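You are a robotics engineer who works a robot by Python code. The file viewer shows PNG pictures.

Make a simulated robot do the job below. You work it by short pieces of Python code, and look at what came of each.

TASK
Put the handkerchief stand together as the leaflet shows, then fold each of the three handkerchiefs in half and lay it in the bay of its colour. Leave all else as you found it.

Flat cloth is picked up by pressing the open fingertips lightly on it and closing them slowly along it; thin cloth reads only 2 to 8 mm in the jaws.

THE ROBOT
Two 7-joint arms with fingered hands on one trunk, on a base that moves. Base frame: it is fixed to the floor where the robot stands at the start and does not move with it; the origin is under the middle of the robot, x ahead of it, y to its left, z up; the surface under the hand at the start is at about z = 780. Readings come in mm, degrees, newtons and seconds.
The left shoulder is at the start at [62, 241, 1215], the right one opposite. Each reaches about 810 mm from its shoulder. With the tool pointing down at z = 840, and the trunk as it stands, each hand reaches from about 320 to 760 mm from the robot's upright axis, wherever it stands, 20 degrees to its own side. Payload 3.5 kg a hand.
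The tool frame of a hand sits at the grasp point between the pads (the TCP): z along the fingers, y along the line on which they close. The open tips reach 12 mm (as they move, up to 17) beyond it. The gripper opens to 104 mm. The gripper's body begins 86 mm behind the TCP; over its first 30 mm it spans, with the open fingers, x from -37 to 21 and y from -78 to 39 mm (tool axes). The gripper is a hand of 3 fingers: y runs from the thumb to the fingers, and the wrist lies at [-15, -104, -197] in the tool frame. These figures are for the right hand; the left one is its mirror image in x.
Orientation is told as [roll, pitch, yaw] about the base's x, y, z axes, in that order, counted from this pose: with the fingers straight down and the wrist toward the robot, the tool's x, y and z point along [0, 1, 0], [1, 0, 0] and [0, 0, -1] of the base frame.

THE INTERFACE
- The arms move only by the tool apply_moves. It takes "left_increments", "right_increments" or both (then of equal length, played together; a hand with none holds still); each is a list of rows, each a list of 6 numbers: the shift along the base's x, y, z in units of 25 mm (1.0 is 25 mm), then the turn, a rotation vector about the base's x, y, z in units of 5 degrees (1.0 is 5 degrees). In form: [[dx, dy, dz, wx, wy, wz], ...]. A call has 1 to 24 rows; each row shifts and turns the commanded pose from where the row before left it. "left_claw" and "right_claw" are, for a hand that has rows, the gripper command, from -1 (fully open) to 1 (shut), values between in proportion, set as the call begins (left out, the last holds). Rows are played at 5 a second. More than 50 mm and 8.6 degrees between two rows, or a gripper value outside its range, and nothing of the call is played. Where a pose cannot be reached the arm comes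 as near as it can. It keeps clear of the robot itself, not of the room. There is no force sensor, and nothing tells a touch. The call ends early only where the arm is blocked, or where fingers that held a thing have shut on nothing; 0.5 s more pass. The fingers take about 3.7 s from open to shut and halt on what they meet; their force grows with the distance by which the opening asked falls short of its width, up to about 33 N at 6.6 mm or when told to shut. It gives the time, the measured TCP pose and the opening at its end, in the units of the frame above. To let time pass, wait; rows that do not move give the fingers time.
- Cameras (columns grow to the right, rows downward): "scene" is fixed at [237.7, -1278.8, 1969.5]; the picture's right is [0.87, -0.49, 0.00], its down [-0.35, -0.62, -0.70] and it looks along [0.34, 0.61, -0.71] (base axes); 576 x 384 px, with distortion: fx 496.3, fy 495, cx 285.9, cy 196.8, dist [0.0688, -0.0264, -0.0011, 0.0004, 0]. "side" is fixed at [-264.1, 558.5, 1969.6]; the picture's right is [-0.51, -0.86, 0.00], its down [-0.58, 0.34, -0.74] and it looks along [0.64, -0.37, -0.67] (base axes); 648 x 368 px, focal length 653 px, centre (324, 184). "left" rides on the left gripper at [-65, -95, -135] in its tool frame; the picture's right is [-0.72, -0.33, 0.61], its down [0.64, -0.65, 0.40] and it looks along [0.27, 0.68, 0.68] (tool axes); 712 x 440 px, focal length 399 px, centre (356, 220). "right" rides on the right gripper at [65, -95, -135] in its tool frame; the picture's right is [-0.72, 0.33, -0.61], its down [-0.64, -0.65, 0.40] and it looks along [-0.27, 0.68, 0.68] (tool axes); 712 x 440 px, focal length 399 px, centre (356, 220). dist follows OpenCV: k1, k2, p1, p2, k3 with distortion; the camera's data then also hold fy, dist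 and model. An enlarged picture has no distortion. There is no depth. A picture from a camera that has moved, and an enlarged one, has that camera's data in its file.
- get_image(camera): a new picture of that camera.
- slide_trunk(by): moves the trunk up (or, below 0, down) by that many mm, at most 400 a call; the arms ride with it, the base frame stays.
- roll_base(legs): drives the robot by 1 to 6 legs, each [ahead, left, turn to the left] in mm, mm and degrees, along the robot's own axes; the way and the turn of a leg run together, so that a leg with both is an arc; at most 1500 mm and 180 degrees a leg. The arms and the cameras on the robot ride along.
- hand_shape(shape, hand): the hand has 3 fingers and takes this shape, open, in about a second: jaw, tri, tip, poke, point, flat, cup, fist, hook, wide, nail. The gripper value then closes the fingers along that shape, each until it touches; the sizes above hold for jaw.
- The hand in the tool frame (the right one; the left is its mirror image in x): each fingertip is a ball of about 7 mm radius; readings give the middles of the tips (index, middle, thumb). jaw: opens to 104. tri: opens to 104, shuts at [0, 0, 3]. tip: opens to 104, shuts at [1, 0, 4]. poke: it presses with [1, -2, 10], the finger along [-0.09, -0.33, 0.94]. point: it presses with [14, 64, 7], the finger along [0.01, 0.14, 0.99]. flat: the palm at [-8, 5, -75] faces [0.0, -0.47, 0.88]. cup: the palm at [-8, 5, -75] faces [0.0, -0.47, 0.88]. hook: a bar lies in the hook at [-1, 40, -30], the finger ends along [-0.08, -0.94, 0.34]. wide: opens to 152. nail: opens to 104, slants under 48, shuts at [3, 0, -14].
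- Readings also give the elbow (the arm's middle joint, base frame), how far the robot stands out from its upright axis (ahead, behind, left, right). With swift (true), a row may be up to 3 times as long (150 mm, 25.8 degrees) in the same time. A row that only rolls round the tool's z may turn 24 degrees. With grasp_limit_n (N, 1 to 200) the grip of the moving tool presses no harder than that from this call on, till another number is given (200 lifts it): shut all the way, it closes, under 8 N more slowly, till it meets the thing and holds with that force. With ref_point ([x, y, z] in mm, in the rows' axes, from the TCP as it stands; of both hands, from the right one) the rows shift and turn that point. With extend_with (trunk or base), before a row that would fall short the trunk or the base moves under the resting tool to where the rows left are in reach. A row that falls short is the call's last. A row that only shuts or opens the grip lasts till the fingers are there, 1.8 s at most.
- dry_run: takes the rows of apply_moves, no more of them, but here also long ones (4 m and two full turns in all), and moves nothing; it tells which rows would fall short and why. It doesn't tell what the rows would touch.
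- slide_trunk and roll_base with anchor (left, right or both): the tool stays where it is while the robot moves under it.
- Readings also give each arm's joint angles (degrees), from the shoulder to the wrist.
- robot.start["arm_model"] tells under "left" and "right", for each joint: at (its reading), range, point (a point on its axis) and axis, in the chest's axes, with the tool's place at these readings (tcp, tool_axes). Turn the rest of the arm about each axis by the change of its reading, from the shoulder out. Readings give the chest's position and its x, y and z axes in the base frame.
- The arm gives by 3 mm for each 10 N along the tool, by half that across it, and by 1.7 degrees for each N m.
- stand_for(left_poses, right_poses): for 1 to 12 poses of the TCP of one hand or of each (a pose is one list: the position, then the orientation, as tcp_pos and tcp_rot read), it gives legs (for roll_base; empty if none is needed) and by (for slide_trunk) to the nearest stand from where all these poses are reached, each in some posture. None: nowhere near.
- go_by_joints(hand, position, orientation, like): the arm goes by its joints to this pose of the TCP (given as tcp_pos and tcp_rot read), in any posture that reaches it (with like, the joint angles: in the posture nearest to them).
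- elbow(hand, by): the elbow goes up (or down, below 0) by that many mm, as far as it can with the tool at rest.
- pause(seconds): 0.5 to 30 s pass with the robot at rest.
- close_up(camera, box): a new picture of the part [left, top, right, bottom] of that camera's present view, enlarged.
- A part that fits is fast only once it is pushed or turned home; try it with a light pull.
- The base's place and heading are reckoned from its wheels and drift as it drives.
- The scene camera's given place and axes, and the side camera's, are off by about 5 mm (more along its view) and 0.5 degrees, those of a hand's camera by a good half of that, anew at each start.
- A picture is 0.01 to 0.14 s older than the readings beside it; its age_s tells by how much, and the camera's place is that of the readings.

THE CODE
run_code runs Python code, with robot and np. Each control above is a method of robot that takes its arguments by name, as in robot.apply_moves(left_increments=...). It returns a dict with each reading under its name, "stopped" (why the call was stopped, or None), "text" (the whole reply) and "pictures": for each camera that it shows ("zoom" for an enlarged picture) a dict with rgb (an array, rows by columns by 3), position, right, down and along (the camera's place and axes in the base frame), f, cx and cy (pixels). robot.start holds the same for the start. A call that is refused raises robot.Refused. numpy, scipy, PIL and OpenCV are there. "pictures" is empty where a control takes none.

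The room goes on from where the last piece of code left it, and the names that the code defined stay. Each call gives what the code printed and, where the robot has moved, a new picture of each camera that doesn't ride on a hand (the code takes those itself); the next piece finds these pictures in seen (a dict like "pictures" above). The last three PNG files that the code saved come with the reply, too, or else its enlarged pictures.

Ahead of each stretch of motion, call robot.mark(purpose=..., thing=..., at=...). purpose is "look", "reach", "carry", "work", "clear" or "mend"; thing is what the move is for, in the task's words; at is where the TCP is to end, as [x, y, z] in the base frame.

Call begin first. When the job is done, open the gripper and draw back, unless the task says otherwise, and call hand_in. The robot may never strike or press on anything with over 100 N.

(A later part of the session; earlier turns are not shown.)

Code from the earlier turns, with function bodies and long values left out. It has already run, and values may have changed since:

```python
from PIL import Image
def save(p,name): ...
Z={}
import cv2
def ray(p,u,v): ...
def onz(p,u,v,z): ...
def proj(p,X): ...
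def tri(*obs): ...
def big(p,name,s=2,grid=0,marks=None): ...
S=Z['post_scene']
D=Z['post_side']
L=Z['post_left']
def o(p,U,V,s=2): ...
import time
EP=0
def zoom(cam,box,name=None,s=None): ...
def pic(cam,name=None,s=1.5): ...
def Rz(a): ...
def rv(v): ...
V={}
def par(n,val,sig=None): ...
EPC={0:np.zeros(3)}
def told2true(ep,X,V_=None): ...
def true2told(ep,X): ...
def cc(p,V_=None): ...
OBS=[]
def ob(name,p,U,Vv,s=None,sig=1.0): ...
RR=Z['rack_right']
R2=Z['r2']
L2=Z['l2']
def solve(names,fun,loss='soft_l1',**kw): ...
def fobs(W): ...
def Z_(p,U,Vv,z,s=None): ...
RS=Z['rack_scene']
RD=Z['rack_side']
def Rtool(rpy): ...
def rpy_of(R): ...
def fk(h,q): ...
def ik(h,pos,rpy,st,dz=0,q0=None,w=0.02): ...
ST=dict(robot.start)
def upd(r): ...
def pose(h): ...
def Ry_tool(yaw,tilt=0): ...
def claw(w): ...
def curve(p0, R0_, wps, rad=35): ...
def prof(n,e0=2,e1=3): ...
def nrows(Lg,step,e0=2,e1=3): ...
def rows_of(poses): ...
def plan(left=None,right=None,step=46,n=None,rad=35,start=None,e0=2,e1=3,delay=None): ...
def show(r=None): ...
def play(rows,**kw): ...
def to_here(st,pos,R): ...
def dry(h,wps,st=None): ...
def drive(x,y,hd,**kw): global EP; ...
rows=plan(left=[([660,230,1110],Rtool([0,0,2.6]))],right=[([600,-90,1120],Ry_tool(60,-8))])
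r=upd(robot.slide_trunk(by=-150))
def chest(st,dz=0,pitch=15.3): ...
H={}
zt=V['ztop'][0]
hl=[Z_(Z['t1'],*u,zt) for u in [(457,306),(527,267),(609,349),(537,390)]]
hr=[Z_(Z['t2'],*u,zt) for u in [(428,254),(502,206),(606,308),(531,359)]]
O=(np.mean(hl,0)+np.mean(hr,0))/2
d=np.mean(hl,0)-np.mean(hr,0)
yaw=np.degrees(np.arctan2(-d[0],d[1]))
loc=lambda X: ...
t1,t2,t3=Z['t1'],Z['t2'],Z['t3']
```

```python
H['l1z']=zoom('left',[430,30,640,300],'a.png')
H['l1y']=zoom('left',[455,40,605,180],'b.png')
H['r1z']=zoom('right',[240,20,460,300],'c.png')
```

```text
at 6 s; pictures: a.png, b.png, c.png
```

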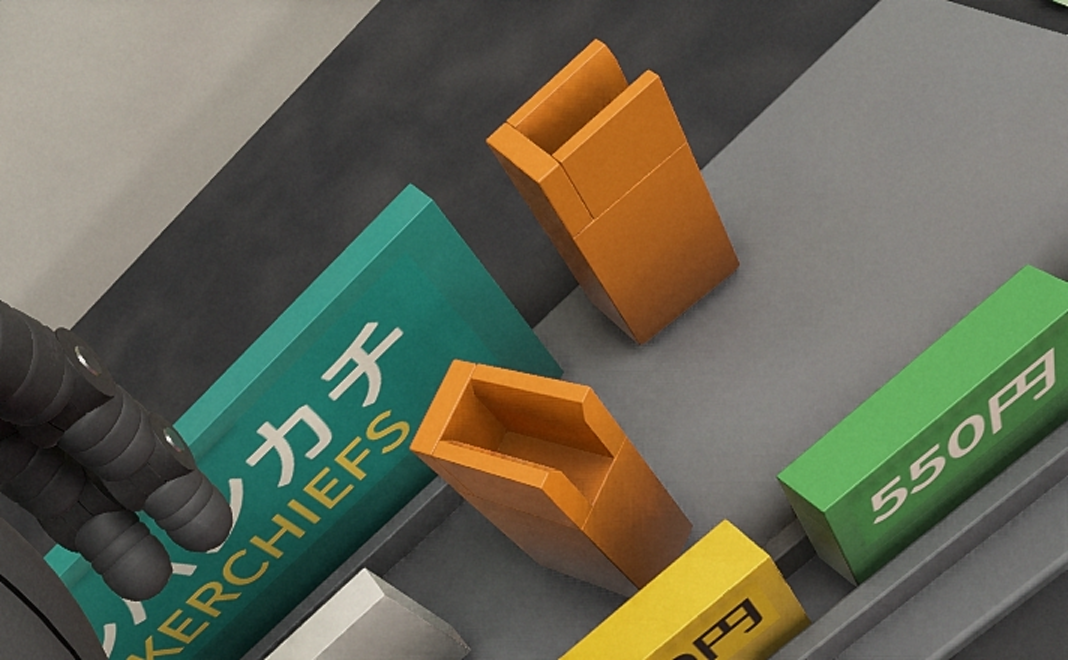

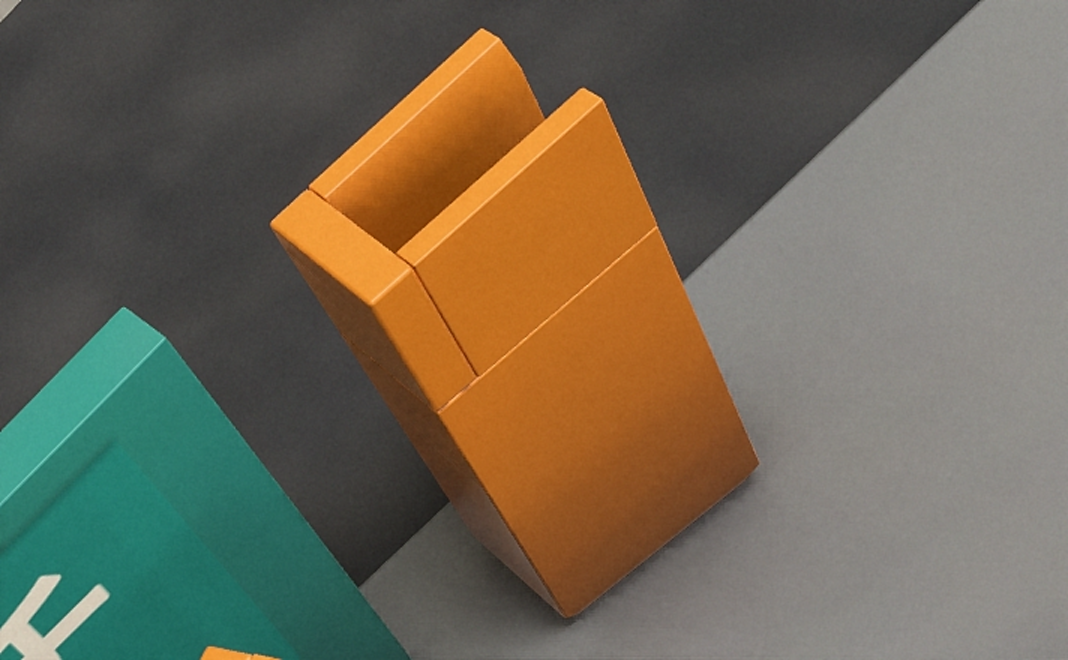

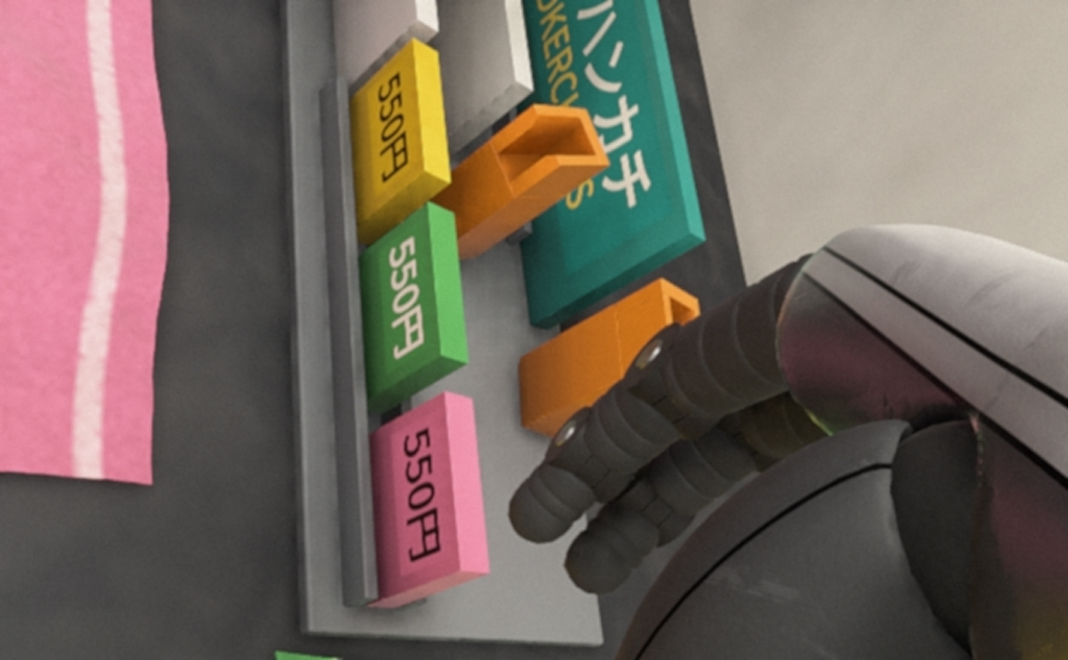

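```python
from scipy.ndimage import map_coordinates,gaussian_filter
X_,Y_,Zu=np.eye(3)
def boxsegs(a,b,h,bottom=True,top=True):
    S=[];cs=[(-1,-1),(1,-1),(1,1),(-1,1)]
    for i in range(4):
        p,q=cs[i],cs[(i+1)%4];n=np.array([(p[0]+q[0])/2,(p[1]+q[1])/2,0.])
        A=np.array([p[0]*a/2,p[1]*b/2,0]);B=np.array([q[0]*a/2,q[1]*b/2,0])
        if top:S.append((A,B,n,Zu))
        S.append((A,A-h*Zu,p[0]*X_,p[1]*Y_))
        if bottom:S.append((A-h*Zu,B-h*Zu,n,n))
    return S
def rect(u0,u1,v0,v1,z):
    c=[np.array([u0,v0,z]),np.array([u1,v0,z]),np.array([u1,v1,z]),np.array([u0,v1,z])]
    return [(c[i],c[(i+1)%4],Zu,Zu) for i in range(4)]
def sg(a,b): return (np.array(a,float),np.array(b,float),Zu,Zu)
def segs(t,W):
    d=W['d_'+t]
    if t=='post':
        a,b,h,hs=d;S=[]
        S.append((np.array([-a/2,b/2,0]),np.array([a/2,b/2,0]),Y_,Zu))
        for s in(-1,1):
            S.append((np.array([s*a/2,b/2,0]),np.array([s*a/2,-b/2,0]),s*X_,Zu))
            for k in(-1,1): S.append((np.array([s*a/2,k*b/2,0]),np.array([s*a/2,k*b/2,-h]),s*X_,k*Y_))
            S.append((np.array([s*a/2,b/2,-h]),np.array([s*a/2,-b/2,-h]),s*X_,s*X_))
            S.append((np.array([a/2,s*b/2,-h]),np.array([-a/2,s*b/2,-h]),s*Y_,s*Y_))
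        return S
    if t in('tag','sign','div'): return boxsegs(*d,bottom=False)
    if t=='tray':
        hu,hv,hs,ub,vo,ui,vi,uf,sv,sw,sd,zs,tu,tw,tl,tv,uo,zf,m0,m1,ml=d;S=[]
        for s in(-1,1):
            S+=rect(-hu/2,hu/2,s*hs-hv/2,s*hs+hv/2,0)
            S+=[sg((ub,s*vo,0),(uf-24,s*vo,0)),sg((ui,s*vi,0),(uf,s*vi,0))]
            for u,k in((ui,1),(uf,-1)):
                S+=[sg((u,s*vi,0),(u,s*(sv+sw/2),0)),sg((u,s*(sv+sw/2),0),(u+k*sd,s*(sv+sw/2),0)),sg((u,s*(sv-sw/2),0),(u+k*sd,s*(sv-sw/2),0)),sg((u+k*sd,s*(sv-sw/2),0),(u+k*sd,s*(sv+sw/2),0))]
        S+=[sg((ub,vo,0),(ub,-vo,0)),sg((ui,sv-sw/2,0),(ui,-sv+sw/2,0)),sg((uf,sv-sw/2,0),(uf,-sv+sw/2,0))]
        for k in(-1,0,1):
            r=rect(tu-tw/2,tu+tw/2,k*tv-tl/2,k*tv+tl/2,zs);S+=[r[0],r[2],r[3]]
            S+=rect(m0,m1,k*tv-ml/2,k*tv+ml/2,zf)
        return S
par('d_post',[27.2,40,95,28],[1,1,4,1]);par('d_tag',[13,70,50],[1,1,.01]);par('d_sign',[12,298,95],[1,3,.01]);par('d_div',[12,310,50],[1,3,.01])
par('d_tray',[28.2,41.6,138.8,25,271,-40.5,259.5,-330.5,88,13.8,11,-10,-363.3,14.5,71.6,175,-381,-28,-86,-56.3,109.5],[1]*11+[4,2,1,1,1,1,4,2,2,2])
IT={}
def item(n,t,p,tilt=.1,sig=10):
    IT[n]=t;par('p_'+n,p,[sig,sig,sig,tilt,tilt,3])
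def ipose(n,W=None):
    p=(W or V)['p_'+n];return p[:3],Rz(p[5])@rv([p[3],p[4],0])
mid=lambda k:np.mean([V['P%s top %s'%(k,c)] for c in('FL','FR','BL','BR')],0)
item('A','post',[789.1,103.5,887.6,0,0,2.6]);item('B','post',[718.7,171.4,887.6,0,0,-60.3])
for k,n in(('pink','pink'),('green','green'),('yel','yellow')): item(n,'tag',[*mid(k),0,0,7],tilt=.7)
item('sign','sign',[772,295.9,899.8,0,0,7],tilt=.7);item('div1','div',[644.2,375.7,855,0,0,7.1],tilt=.7);item('div2','div',[703.7,383,855,0,0,7.1],tilt=.7)
item('tray','tray',[*O,0,0,yaw],tilt=.02)
def wsegs(n,W):
    c,R=ipose(n,W);S=np.array(segs(IT[n],W));S=S@R.T;S[:,:2]+=c;return S
def hidden(X,cam,names):
    hid=np.zeros(len(X),bool)
    for n in names:
        if IT[n]=='tray':continue
        c,R=ipose(n);d=V['d_'+IT[n]];lo=np.array([-d[0]/2+.6,-d[1]/2+.6,-d[2]-8]);hi=np.array([d[0]/2-.6,d[1]/2-.6,-.6])
        a=(X-c)@R;b=(cam-c)@R;dd=b-a;dd[np.abs(dd)<1e-9]=1e-9
        t0=(lo-a)/dd;t1=(hi-a)/dd;tn=np.minimum(t0,t1).max(1);tf=np.maximum(t0,t1).min(1)
        hid|=(tn<tf)&(tf>0)&(tn>1e-4)&(tn<1)
    return hid
def samples(p,names,sp=9,W=None):
    q=cc(p,W);Hh,Ww=p['rgb'].shape[:2];out=[]
    for n in names:
        for i,(A,B,n1,n2) in enumerate(wsegs(n,W or V)):
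            e=q['position']-(A+B)/2;e/=np.linalg.norm(e)
            if max(e@n1,e@n2)<.08: continue
            if min((A-q['position'])@q['along'],(B-q['position'])@q['along'])<20:continue
            a,b=proj(q,[A,B]);Lp=np.linalg.norm(b-a)
            if Lp<8:continue
            m=int(np.clip(Lp/sp,1,400));t=(np.arange(m)+1)/(m+1);X=A+t[:,None]*(B-A);uv=proj(q,X)
            ok=(uv[:,0]>6)&(uv[:,0]<Ww-6)&(uv[:,1]>6)&(uv[:,1]<Hh-6)&~hidden(X,q['position'],names)
            if p.get('mask') is not None:
                ii=np.clip(uv.astype(int),0,[Ww-1,Hh-1]);ok&=~p['mask'][ii[:,1],ii[:,0]]
            k=np.flatnonzero(ok)
            if len(k)>14:k=k[np.linspace(0,len(k)-1,14).astype(int)]
            for j in k: out.append((n,i,uv[j],(b-a)/Lp,(X[j]-q['position'])@q['along']/q['f']))
    return out
def setmask(p,polys=(),s=None,dark=None):
    s=s or (1.5 if p['cam'] in('left','right') else 2)
    m=np.zeros(p['rgb'].shape[:2],np.uint8)
    for pl in polys: cv2.fillPoly(m,[(np.array(pl)/s).astype(np.int32)],1)
    p['mask']=m>0
def detect(p,names,win_mm,thr=5):
    if 'sm' not in p: p['sm']=gaussian_filter(np.asarray(p['rgb'],np.float32),(.8,.8,0))
    out=[]
    for n,i,uv,t,mmpx in samples(p,names):
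        w=max(win_mm/mmpx,1.6);nn=np.array([-t[1],t[0]]);ks=np.arange(-w-1,w+1.01,.25)
        G=uv-.5+ks[:,None,None]*nn+np.arange(-3,4,1.5)[None,:,None]*t
        pr=np.stack([map_coordinates(p['sm'][...,c],[G[...,1],G[...,0]],order=1,mode='nearest').mean(1) for c in range(3)],1)
        g=np.linalg.norm(pr[4:]-pr[:-4],axis=1);kk=ks[2:-2]
        sc=g*np.exp(-.5*(kk/w)**2);j=int(np.argmax(sc))
        while 0<j<len(g)-1 and max(g[j-1],g[j+1])>g[j]: j+=1 if g[j+1]>g[j-1] else -1
        if j==0 or j==len(g)-1 or g[j]<thr: continue
        lo=max(j-4,0);hi=min(j+5,len(g));wt=np.clip(g[lo:hi]-.7*g[j],0,None)
        out.append((n,i,uv+nn*(wt@kk[lo:hi]/wt.sum())))
    p['E']={}
    for n in names:
        e=[x for x in out if x[0]==n]
        if e:p['E'][n]=(np.array([x[1] for x in e]),np.array([x[2] for x in e]))
    return len(out)
def eres(pics,W,sig=.6):
    ws={};out=[]
    for p in pics:
        q=cc(p,W)
        for n,(ii,uv) in p['E'].items():
            if n not in ws: ws[n]=wsegs(n,W)
            a=proj(q,ws[n][ii,0]);b=proj(q,ws[n][ii,1]);d=b-a;d/=np.linalg.norm(d,axis=1)[:,None]
            out.append((d[:,0]*(uv-a)[:,1]-d[:,1]*(uv-a)[:,0])/sig)
    return np.concatenate(out)
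def overlay(p,names,name,s=None,pts=True):
    s=s or (1.5 if p['cam'] in('left','right') else 2)
    im=cv2.resize(np.asarray(p['rgb']).astype(np.uint8),None,fx=s,fy=s,interpolation=cv2.INTER_CUBIC)
    for n,i,uv,t,_ in samples(p,names,sp=5):
        a=((uv-t*1.5)*s-.5)*16;b=((uv+t*1.5)*s-.5)*16
        cv2.line(im,tuple(int(x) for x in a),tuple(int(x) for x in b),(0,0,255),1,cv2.LINE_AA,4)
    if pts:
        for n,(ii,uv) in p.get('E',{}).items():
            for u in uv: cv2.circle(im,tuple(int(x) for x in (u*s-.5)*16),16,(255,0,0),-1,cv2.LINE_AA,4)
    Image.fromarray(im).save(name)
def pickfit(names,obs,loss='linear'):
    # obs: (pic, item, local point, U, V)
    def f(W):
        r=[]
        for p,n,x,U,Vv in obs:
            s=1.5 if p['cam'] in('left','right') else 2
            c,R=ipose(n,W);r.append(proj(cc(p,W),c+R@np.array(x,float))[0]-(U/s,Vv/s))
        return np.concatenate(r)
    sd=solve(names,f,loss);print('pick res',f(V).round(1));return sd
l=H['l1'];r1=H['r1z']
pickfit(['e1'],[(l,'sign',(6,-149,0),667,157),(l,'yellow',(-6.5,35,0),747,503),(l,'yellow',(6.5,-35,0),857,364),(l,'A',(13.6,20,0),711,131),(r1,'pink',(6.5,-35,0),489,573),(r1,'sign',(6,-149,0),705,240)])
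print(V['e1'])
RACK=['A','B','pink','green','yellow','sign','div1','div2']
overlay(H['l1z'],RACK,'a.png');overlay(H['r1z'],RACK,'b.png')
```

```text
pick res [-1.6  0.1 -1.  -0.6  2.   0.6  0.7 -0.  -0.  -0.1  1.3 -0.4]
[ 1.5  -1.24 -0.07]
at 6 s; pictures: a.png, b.png
```

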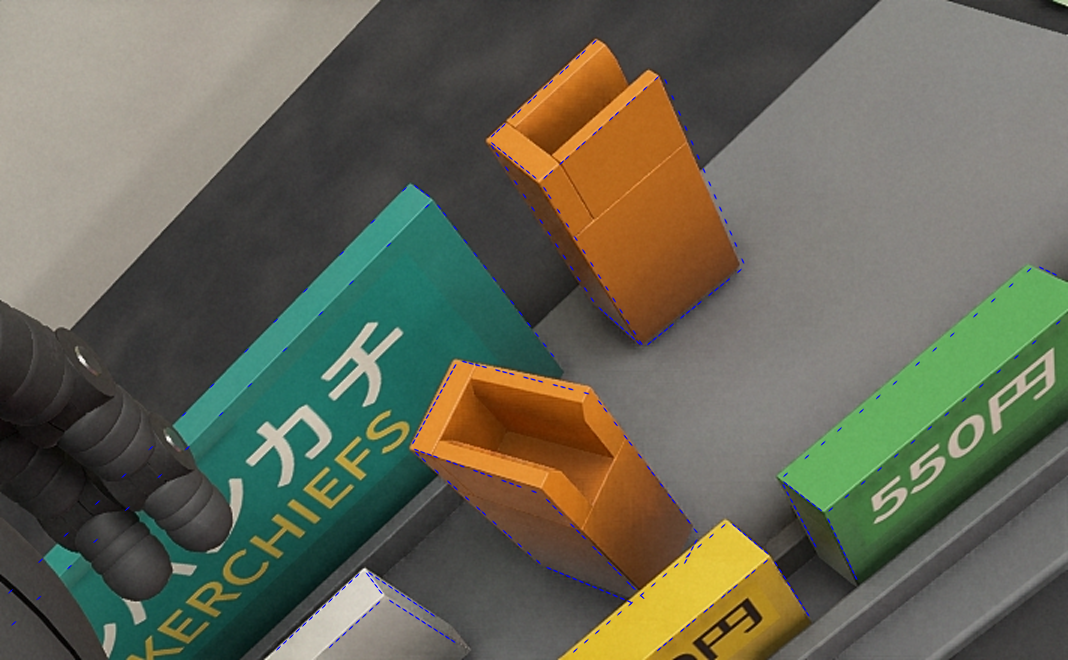

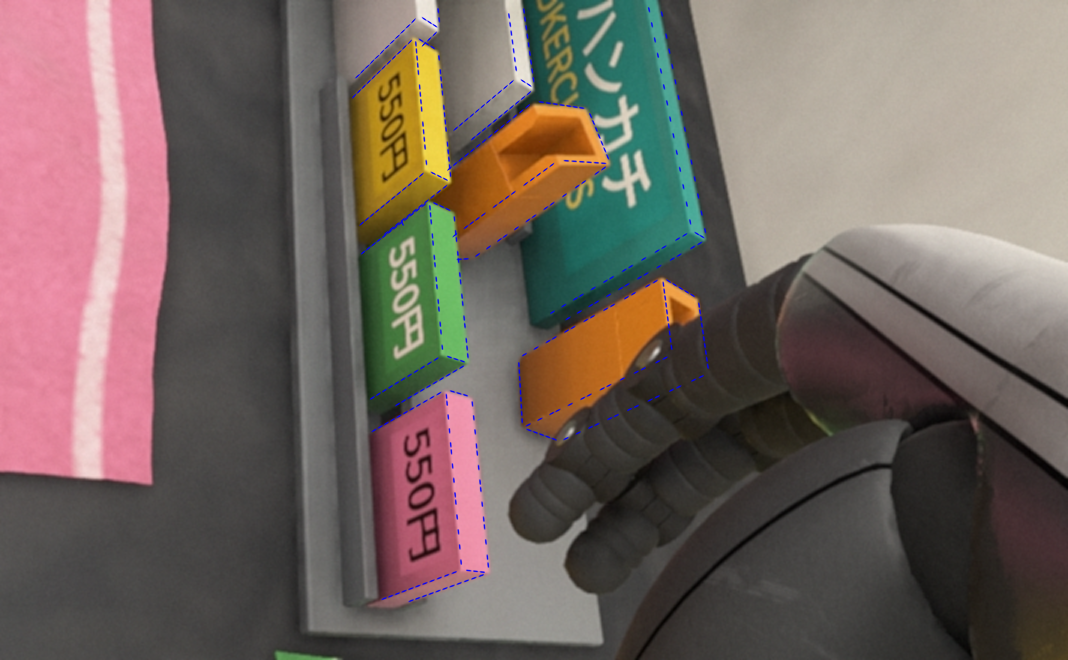

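```python
def tag_state(p):
    h=p['cam']
    if h in('left','right'):
        p['tool']=pose(h);p['tips']=np.array(ST[h+'_fingertips'])
    return p
for k in('l1','l1z','l1y','r1','r1z'):tag_state(H[k])
_zoom,_pic=zoom,pic
def zoom(cam,box,name=None,s=None): return tag_state(_zoom(cam,box,name,s))
def pic(cam,name=None,s=1.5): return tag_state(_pic(cam,name,s))
def T_(X): return true2told(EP,X)
def TR(R): return Rz(-V['e%d'%EP][2])@R
RA=TR(Rtool([0,0,2.6]));pA=T_([789.1,103.5,868])
rows=plan(left=[(pA+[0,0,62],RA)],step=40)
print(robot.dry_run(**rows)['text'])
play(rows);show()
H['l2']=pic('left');H['l2z']=zoom('left',[280,170,560,400])
overlay(H['l2'],RACK,'a.png');overlay(H['l2z'],RACK,'b.png')
```

```text
every row is in reach
left fingertips at the last pose, as now bent (base frame): [[820.0, 101.0, 925.0], [820.0, 118.0, 925.0], [753.0, 103.0, 926.0]]
left [787.3, 104.9, 929.0] [0.1, -0.2, 3.0] w 51.8 q [96.1, -2.9, -53.7, 54.7, 34.8, -84.4, 38.8] elb [464.0, 263.0, 1031.0]
right [599.4, -89.7, 970.3] [-8.0, 0.1, 60.0] w 51.8 q [86.1, 48.1, -43.5, 124.1, 78.6, -90.2, 13.0] elb [474.0, -397.0, 1011.0]
t 7.9 base [85.0, 3.2, 8.5] chest [179.3, 16.0, 1067.8] stopped None
at 8 s; pictures: scene, side, a.png, b.png
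```

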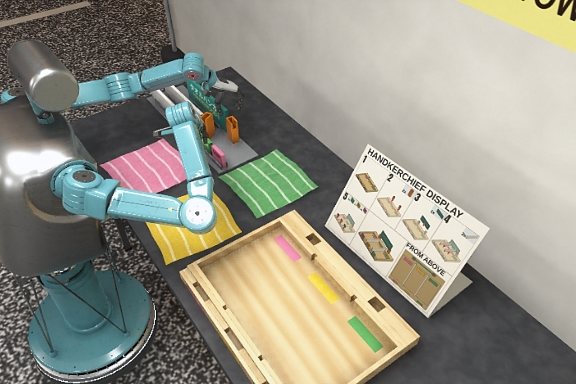

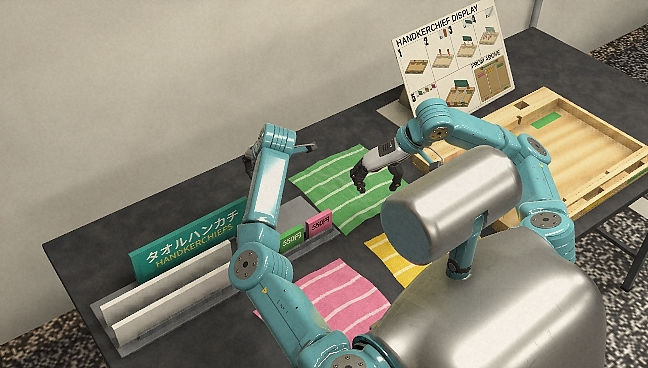

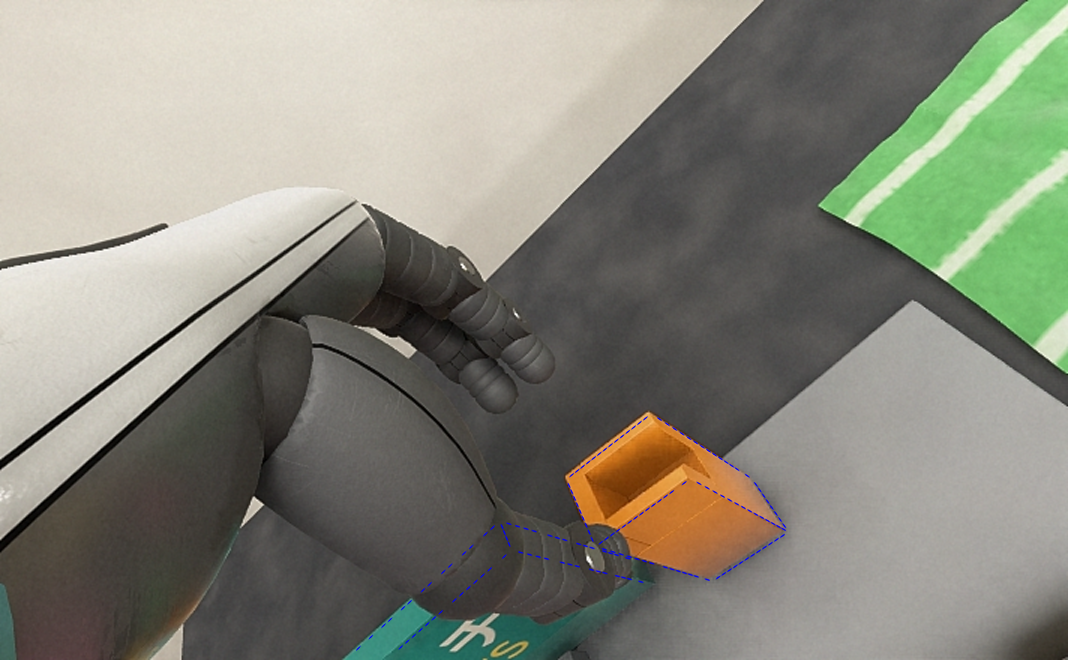

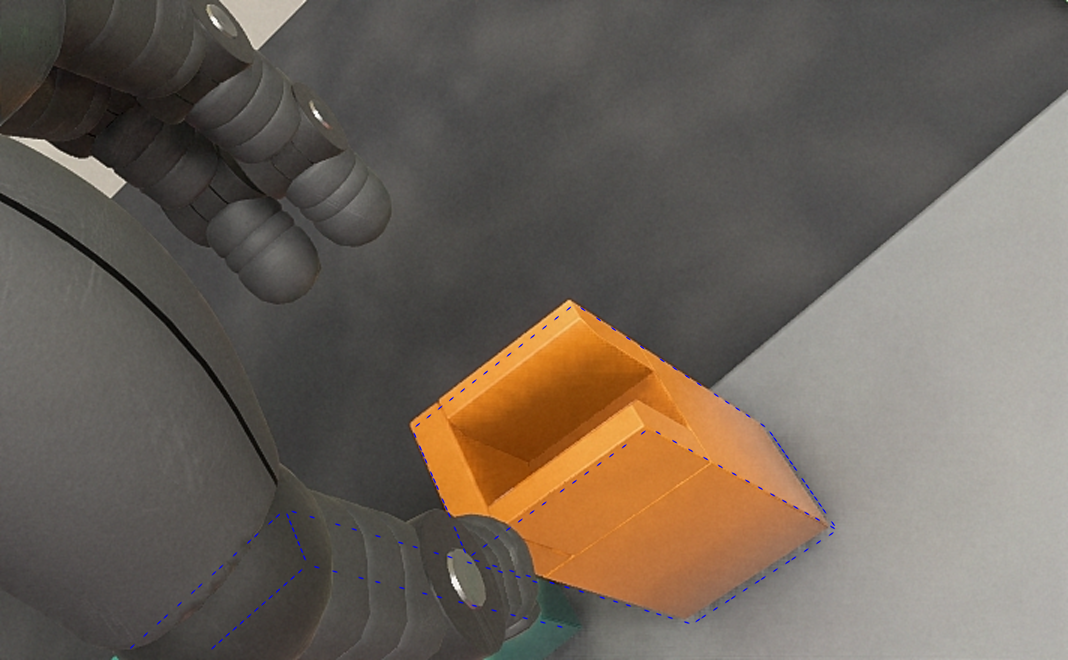

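```python
HP=np.array([(0,255),(160,218),(290,180),(345,185),(380,200),(465,238),(532,302),(564,355),(557,390),(524,394),(517,417),(485,422),(474,422),(507,498),(560,513),(610,516),(641,550),(637,587),(590,613),(520,630),(450,628),(390,598),(268,512),(228,602),(140,665),(0,665)])/1.5
def handmask(p,poly=None,grow=3):
    pl=np.array(HP if poly is None else poly,float).copy()
    if p['cam']=='right': pl[:,0]=712-pl[:,0]; pl[:,1]-=2;grow+=5
    k=p['f']/399.;pl=(pl-[356,220])*k+[p['cx'],p['cy']]
    m=np.zeros(p['rgb'].shape[:2],np.uint8);cv2.fillPoly(m,[pl.astype(np.int32)],1)
    g=int(grow*k)*2+1;p['mask']=cv2.dilate(m,np.ones((g,g),np.uint8))>0
_cc=cc
def cc(p,V_=None):
    q=_cc(p,V_)
    if p.get('nz'):
        z=(V_ or V)[p['nz']];R=rv(z[3:]);c=q['position']+170*q['along']
        q['position']=c+R@(q['position']-c)+z[:3]
        for k in('right','down','along'):q[k]=R@q[k]
    return q
def nz(name,*ps):
    par('n_'+name,[0]*6,[.45]*3+[.1]*3)
    for p in ps:p['nz']='n_'+name
for k in('l1','l1z','l1y','r1','r1z','l2','l2z'):handmask(H[k])
nz('l0',L,L2);nz('r0',RR,R2);nz('l1',H['l1'],H['l1z'],H['l1y']);nz('r1',H['r1'],H['r1z']);nz('l2',H['l2'],H['l2z'])
setmask(Z['s_tr'],[[(0,560),(370,440),(470,470),(1100,385),(1170,335),(1296,340),(1296,736),(0,736)]])
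setmask(Z['s_tray'],[[(0,290),(70,220),(170,120),(240,75),(320,100),(340,130),(570,205),(650,255),(720,255),(835,380),(850,500),(945,680),(945,736),(0,736)]])
setmask(RD,[[(380,195),(580,195),(580,368),(380,368)]],s=1)
setmask(Z['s_tr2'],[[(440,440),(490,210),(580,160),(820,120),(960,20),(1296,0),(1296,736),(745,736),(680,360),(590,310),(570,420),(500,455)]])
Z['sg_scene']=RS
JOBS=[(S,RACK),(D,RACK),(RS,RACK),(RD,RACK),(L,RACK),(RR,RACK),(H['l1z'],RACK),(H['l1'],RACK),(H['r1z'],RACK),(H['l2z'],['A']),
 (t1,['tray']),(t2,['tray']),(t3,['tray']),(Z['s_tr'],['tray']),(Z['s_tr2'],['tray']),(Z['s_tray'],['tray'])]
OBS2=[x for x in OBS if x[0][1:] in('gBL','gBR','gFR','gFL','yBL','yBR','yFL','pBR','pBL','plate BR')]
OBS2+=[('PgBL',H['l2'],819/1.5,206/1.5,.8),('Pplate BR',H['l2'],913/1.5,300/1.5,1.),('Pplate BR',H['l1'],963/1.5,37/1.5,1.),('PpBR',H['r1'],282/1.5,338/1.5,.8),('PyBL',H['r1'],279/1.5,477/1.5,.8),('PgFL',H['r1'],360/1.5,445/1.5,.8),('Pplate BR',H['r1'],569/1.5,440/1.5,1.)]
def fpts(W,obs): return np.concatenate([(proj(cc(p,W),W[n])[0]-(u,v))/s for n,p,u,v,s in obs])
names=['c_scene','c_side','c_left','c_right','e1','n_l0','n_r0','n_l1','n_r1','n_l2']+['p_'+n for n in IT]+['d_post','d_tag','d_sign','d_div','d_tray']+sorted(set(x[0] for x in OBS2))
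t0=time.time()
for win in(2.,1.2):
    print([detect(p,n,win) for p,n in JOBS])
    sd=solve(names,lambda W:np.r_[eres([j[0] for j in JOBS],W,.9),fpts(W,OBS2)],loss='cauchy',max_nfev=12)
    print(time.time()-t0)
for n in names:print(n,V[n],sd[n])
print([round(float(np.median(np.abs(eres([j[0]],V,1)))),2) for j in JOBS])
overlay(H['l2z'],['A'],'a.png');overlay(t3,['tray'],'b.png');overlay(S,RACK,'c.png')
```

```text
[281, 342, 237, 231, 319, 171, 298, 257, 260, 90, 147, 152, 107, 77, 52, 126]
6.834848880767822
[285, 340, 238, 228, 329, 175, 299, 251, 265, 90, 147, 155, 106, 78, 52, 126]
11.729072093963623
c_scene [ 2.16 -3.23 -4.56  0.26  0.11  0.45] [2.76 2.04 2.5  0.05 0.1  0.09]
c_side [ 2.08 -1.08  6.39 -0.25  0.05  0.07] [2.16 1.77 2.37 0.05 0.09 0.08]
c_left [ 0.64 -0.96 -1.8  -0.14  0.13 -0.15] [1.27 1.17 1.59 0.1  0.1  0.1 ]
c_right [ 0.25  2.32  1.79  0.05  0.09 -0.06] [1.27 1.16 1.5  0.12 0.1  0.11]
e1 [ 0.39 -0.29 -0.11] [0.82 1.27 0.1 ]
n_l0 [ 0.11  0.02  0.16  0.08 -0.06  0.03] [0.45 0.44 0.39 0.08 0.08 0.09]
n_r0 [-0.13  0.02 -0.16  0.01 -0.04 -0.  ] [0.45 0.44 0.4  0.08 0.08 0.08]
n_l1 [ 0.09 -0.08  0.28 -0.02  0.03 -0.05] [0.37 0.36 0.36 0.07 0.08 0.08]
n_r1 [ 0.11  0.07  0.12 -0.03 -0.    0.01] [0.45 0.44 0.4  0.08 0.09 0.09]
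n_l2 [-0.22  0.01 -0.5  -0.08  0.04  0.03] [0.39 0.37 0.46 0.09 0.08 0.09]
p_A [788.93 102.78 886.89  -0.    -0.08   2.57] [1.3  1.46 1.72 0.06 0.08 0.16]
p_B [719.34 170.12 887.08   0.01   0.07 -57.93] [1.31 1.39 1.72 0.08 0.07 0.16]
p_pink [689.44   8.61 851.23   0.04  -0.22   6.98] [1.18 1.29 1.73 0.18 0.29 0.2 ]
p_green [679.14  92.78 851.18   0.01  -0.23   7.11] [1.22 1.3  1.72 0.12 0.2  0.15]
p_yellow [668.81 177.04 851.16   0.05  -0.38   7.17] [1.28 1.33 1.72 0.12 0.22 0.17]
p_sign [772.01 295.19 898.8    0.03   0.29   7.  ] [1.47 1.54 1.74 0.09 0.2  0.13]
p_div1 [644.3  374.67 854.41   0.09  -0.3    7.09] [1.53 1.45 1.76 0.13 0.32 0.15]
p_div2 [703.69 381.98 854.38   0.14  -0.33   7.11] [1.57 1.52 1.77 0.14 0.37 0.15]
p_tray [ 794.9  -620.12  820.95   -0.      0.      5.75] [1.57 1.56 1.76 0.02 0.02 0.12]
d_post [27.82 39.63 94.58 28.  ] [0.06 0.08 0.22 1.  ]
d_tag [13.88 69.71 50.  ] [0.05 0.11 0.01]
d_sign [ 12.16 298.83  95.  ] [0.12 0.53 0.01]
d_div [ 11.99 311.05  50.  ] [0.09 0.56 0.01]
d_tray [  29.55   41.6   138.74   25.16  271.37  -40.54  259.62 -330.33   87.86   13.69   11.82   -7.95 -364.18   14.61   71.59  175.69 -381.    -29.34  -85.41
  -55.54  109.77] [0.18 0.22 0.22 0.13 0.38 0.12 0.37 0.48 0.22 0.36 0.25 0.52 0.72 0.98 0.62 0.27 1.   0.21 0.2  0.18 0.25]
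PgBL [903.94 -20.91 790.09] [1.8  1.69 2.19]
PgBR [ 934.61 -268.68  787.87] [1.96 2.06 2.42]
PgFL [655.57 -47.59 783.93] [1.47 1.33 2.21]
PgFR [ 685.47 -294.44  787.16] [1.53 1.51 2.13]
PpBL [562.63 250.11 787.85] [1.74 1.48 2.26]
PpBR [601.37   3.91 784.63] [1.25 1.24 1.93]
Pplate BR [832.59 -18.41 788.53] [1.36 1.53 1.85]
PyBL [610.14 -71.28 786.37] [1.34 1.24 2.2 ]
PyBR [ 617.87 -320.41  784.66] [1.6  1.66 2.31]
PyFL [362.07 -77.56 785.33] [2.05 2.69 4.42]
[0.14, 0.08, 0.09, 0.1, 0.15, 0.23, 0.13, 0.09, 0.22, 0.19, 0.03, 0.05, 0.05, 0.06, 0.05, 0.07]
at 8 s; pictures: a.png, b.png, c.png
```

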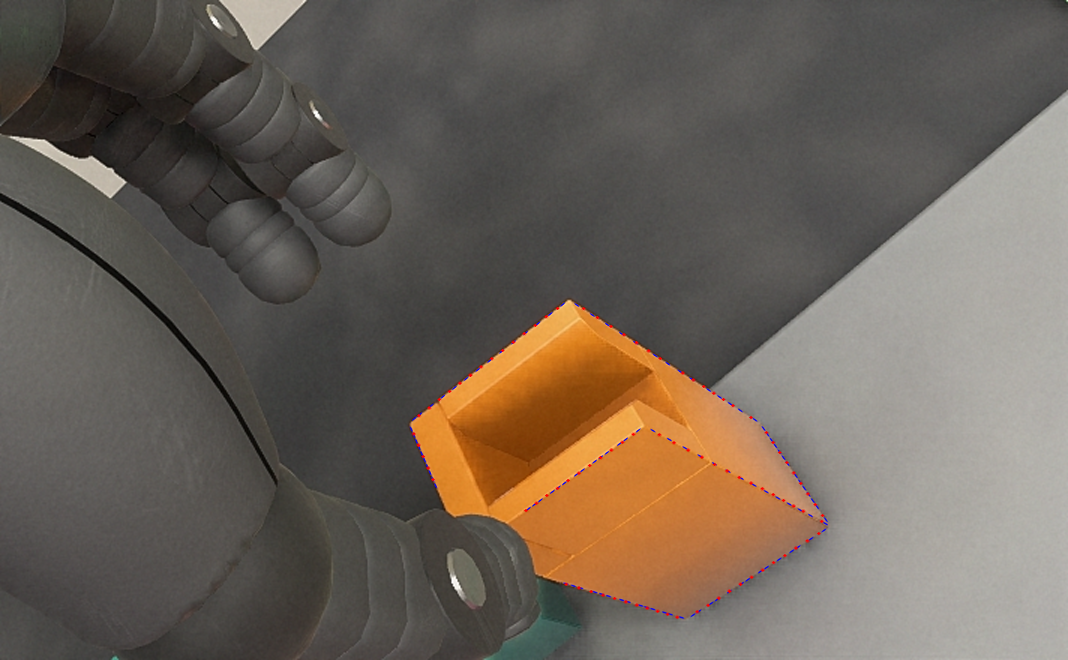

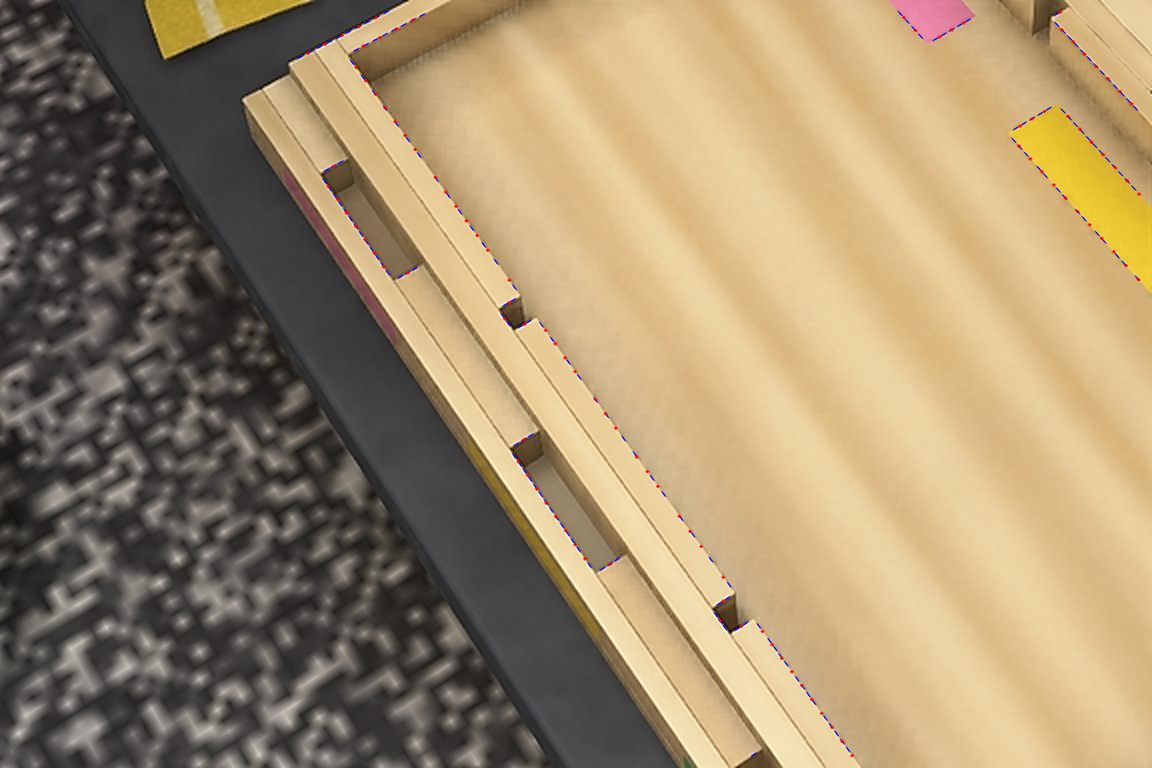

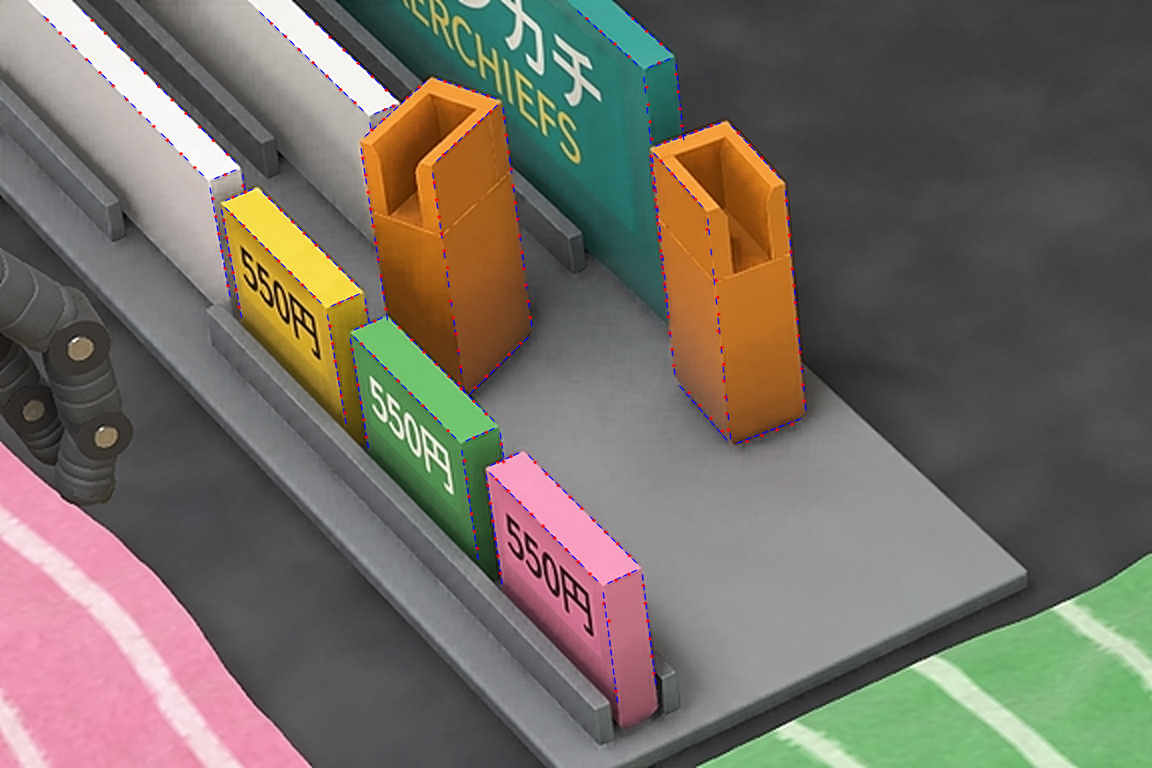

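```python
def tipw(p,tips):
    t,R=p['tool'];return t+np.array(tips)@R.T
def ccm(p,W=None):
    q=dict(p);q['ep']=0;q['nz']=None;return cc(q,W)
tl=np.mean([H['l1']['tips'],H['l2']['tips']],0);print(H['l1']['tips'],H['l2']['tips'],H['r1']['tips'],ST['right_fingertips'])
H['ltip']=zoom('left',[290,200,400,290]);H['rtip']=zoom('right',[310,200,420,290])
for k,tp,f in(('ltip',tl,'a.png'),('rtip',np.mean([H['r1']['tips'],ST['right_fingertips']],0),'b.png')):
    p=H[k];q=ccm(p);X=tipw(p,tp);uv=proj(q,X)
    im=cv2.resize(p['rgb'].astype(np.uint8),None,fx=1.5,fy=1.5,interpolation=cv2.INTER_CUBIC)
    im=np.clip(im*1.6,0,255).astype(np.uint8)
    for x,u in zip(X,uv):
        rr=7/((x-q['position'])@q['along'])*q['f']*1.5;print(u*1.5,rr)
        cv2.circle(im,tuple(int(a) for a in u*1.5),int(rr),(255,0,0),1)
    Image.fromarray(im).save(f)
```

```text
[[ -6.1  32.6   3.5]
 [ 11.   33.    3.7]
 [ -0.7 -34.    3.1]] [[ -6.1  32.6   3.5]
 [ 11.   33.    3.7]
 [ -0.7 -34.    3.1]] [[  5.8  32.4   4.8]
 [-11.6  33.2   3.7]
 [ -0.3 -34.    2.8]] [[5.8, 32.4, 4.8], [-11.6, 33.2, 3.7], [-0.3, -34.0, 2.8]]
[621.11 304.6 ] 103.08944100739402
[443.63 454.81] 100.55224522511341
[ 956.26 1239.3 ] 132.50985535539493
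[436.68 289.65] 104.35178185769303
[633.31 435.11] 102.03207396327394
[ 117.2  1229.92] 135.62363990524315
at 8 s; pictures: a.png, b.png
```

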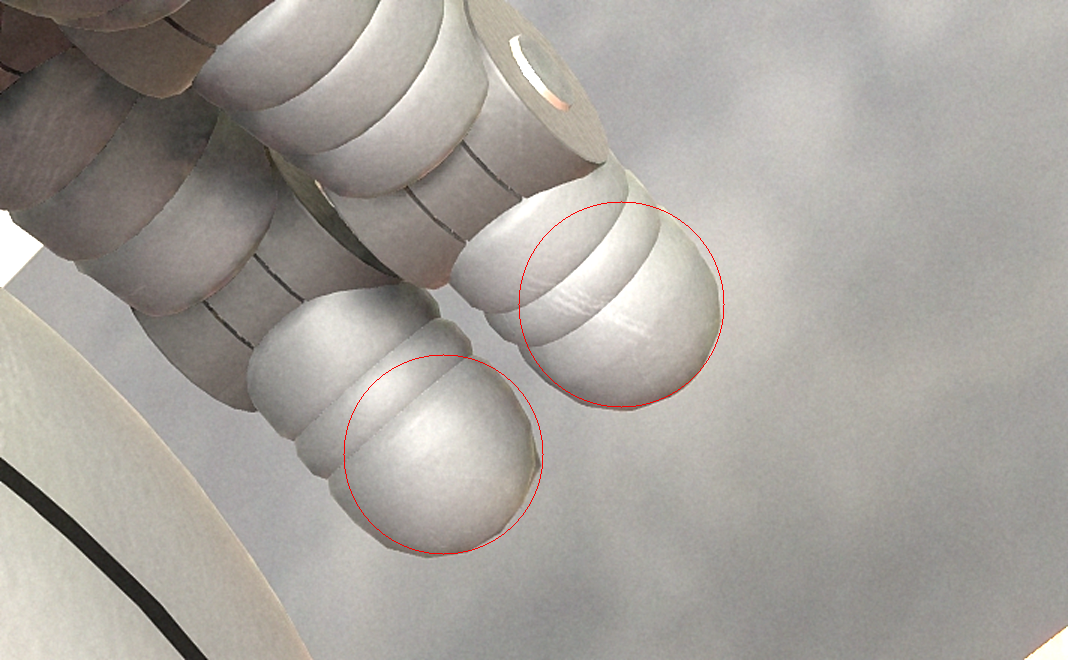

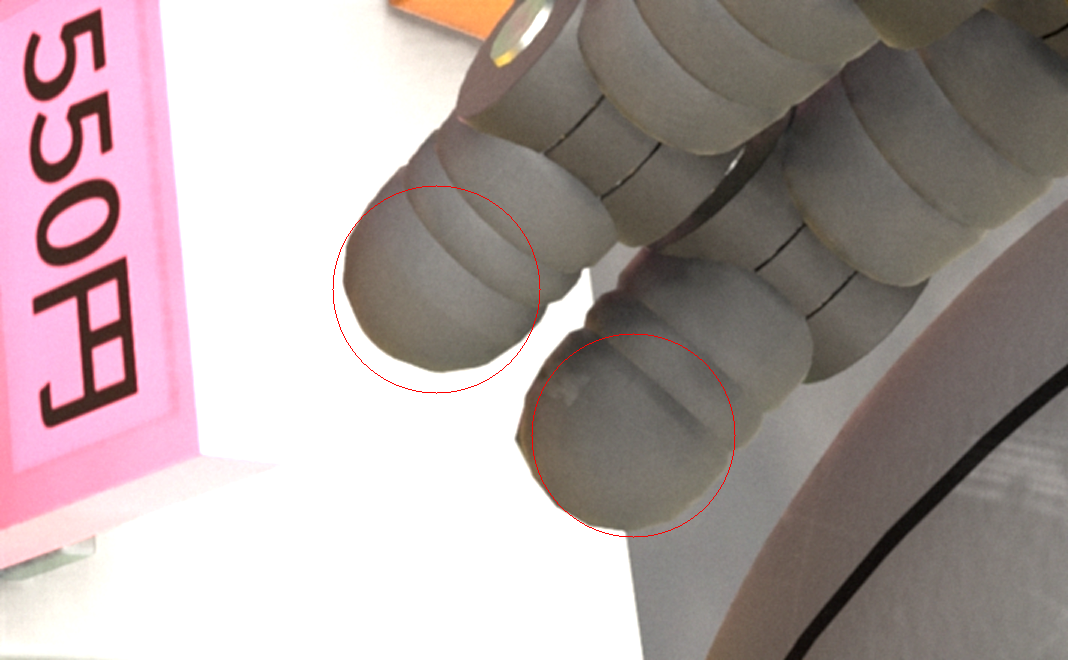

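```python
ZR=[[0.]*6]
def grip(h,w,n=1,**kw): return upd(robot.apply_moves(**{h+'_increments':ZR*n,h+'_claw':claw(w)},**kw))
def grasp_pose(n,h,depth,Rw,off=None):
    c,R=ipose(n);g=c+R@np.array([0,0,-depth])
    off=off if off is not None else np.array([1.2 if h=='left' else -1.2,-.5,3.6])
    return T_(g-Rw@off),TR(Rw)
pA,RA=grasp_pose('A','left',26,Rtool([0,0,V['p_A'][5]]))
pA=pA-V['n_l2'][:3];print(pA)
robot.mark(purpose='reach',thing='post',at=pA.tolist())
play(plan(left=[(pA,RA)],step=22,e0=1),left_claw=claw(42));show()
print(pose('left')[0]-pA)
```

```text
[789.16 103.21 864.99]
left [789.8, 103.4, 864.9] [-0.3, 0.0, 2.5] w 41.3 q [90.8, -1.2, -59.0, 55.4, 35.0, -77.5, 41.6] elb [460.0, 270.0, 1001.0]
right [599.5, -89.8, 970.1] [-8.0, 0.1, 60.0] w 51.8 q [86.2, 48.2, -43.5, 124.1, 78.6, -90.2, 13.0] elb [474.0, -397.0, 1011.0]
t 9.3 base [85.0, 3.2, 8.5] chest [179.6, 16.0, 1067.6] stopped None
[ 0.64  0.19 -0.09]
at 9 s; pictures: scene, side
```

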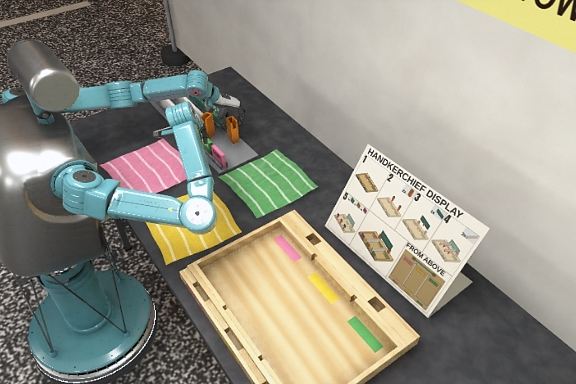

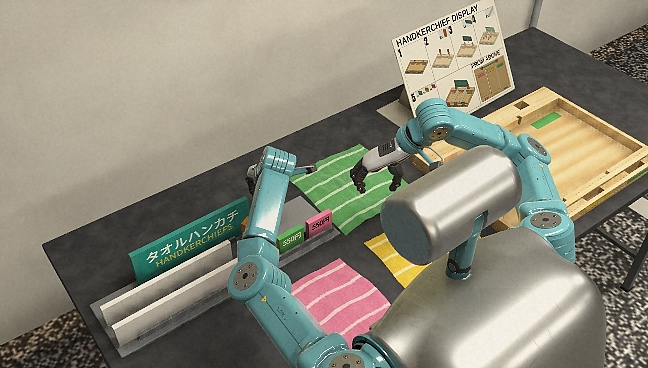

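```python
H['l3z']=zoom('left',[280,170,560,400]);handmask(H['l3z']);nz('l3',H['l3z'])
overlay(H['l3z'],['A'],'a.png')
r=grip('left',0);show();print(ST['left_fingertips'])
H['l4z']=zoom('left',[280,170,560,400]);overlay(H['l4z'],['A'],'b.png')
```

```text
left [789.7, 103.2, 864.9] [-0.3, 0.0, 2.5] w 19.9 q [90.7, -1.2, -59.0, 55.4, 35.0, -77.5, 41.6] elb [460.0, 270.0, 1001.0]
right [599.5, -89.8, 970.1] [-8.0, 0.1, 60.0] w 51.8 q [86.2, 48.2, -43.5, 124.1, 78.6, -90.2, 13.0] elb [474.0, -397.0, 1011.0]
t 11.0 base [85.0, 3.2, 8.5] chest [179.5, 16.0, 1067.6] stopped None
[[-4.4, 17.2, 3.6], [10.9, 18.5, 3.5], [0.3, -18.9, 3.0]]
at 11 s; pictures: scene, side, a.png, b.png
```

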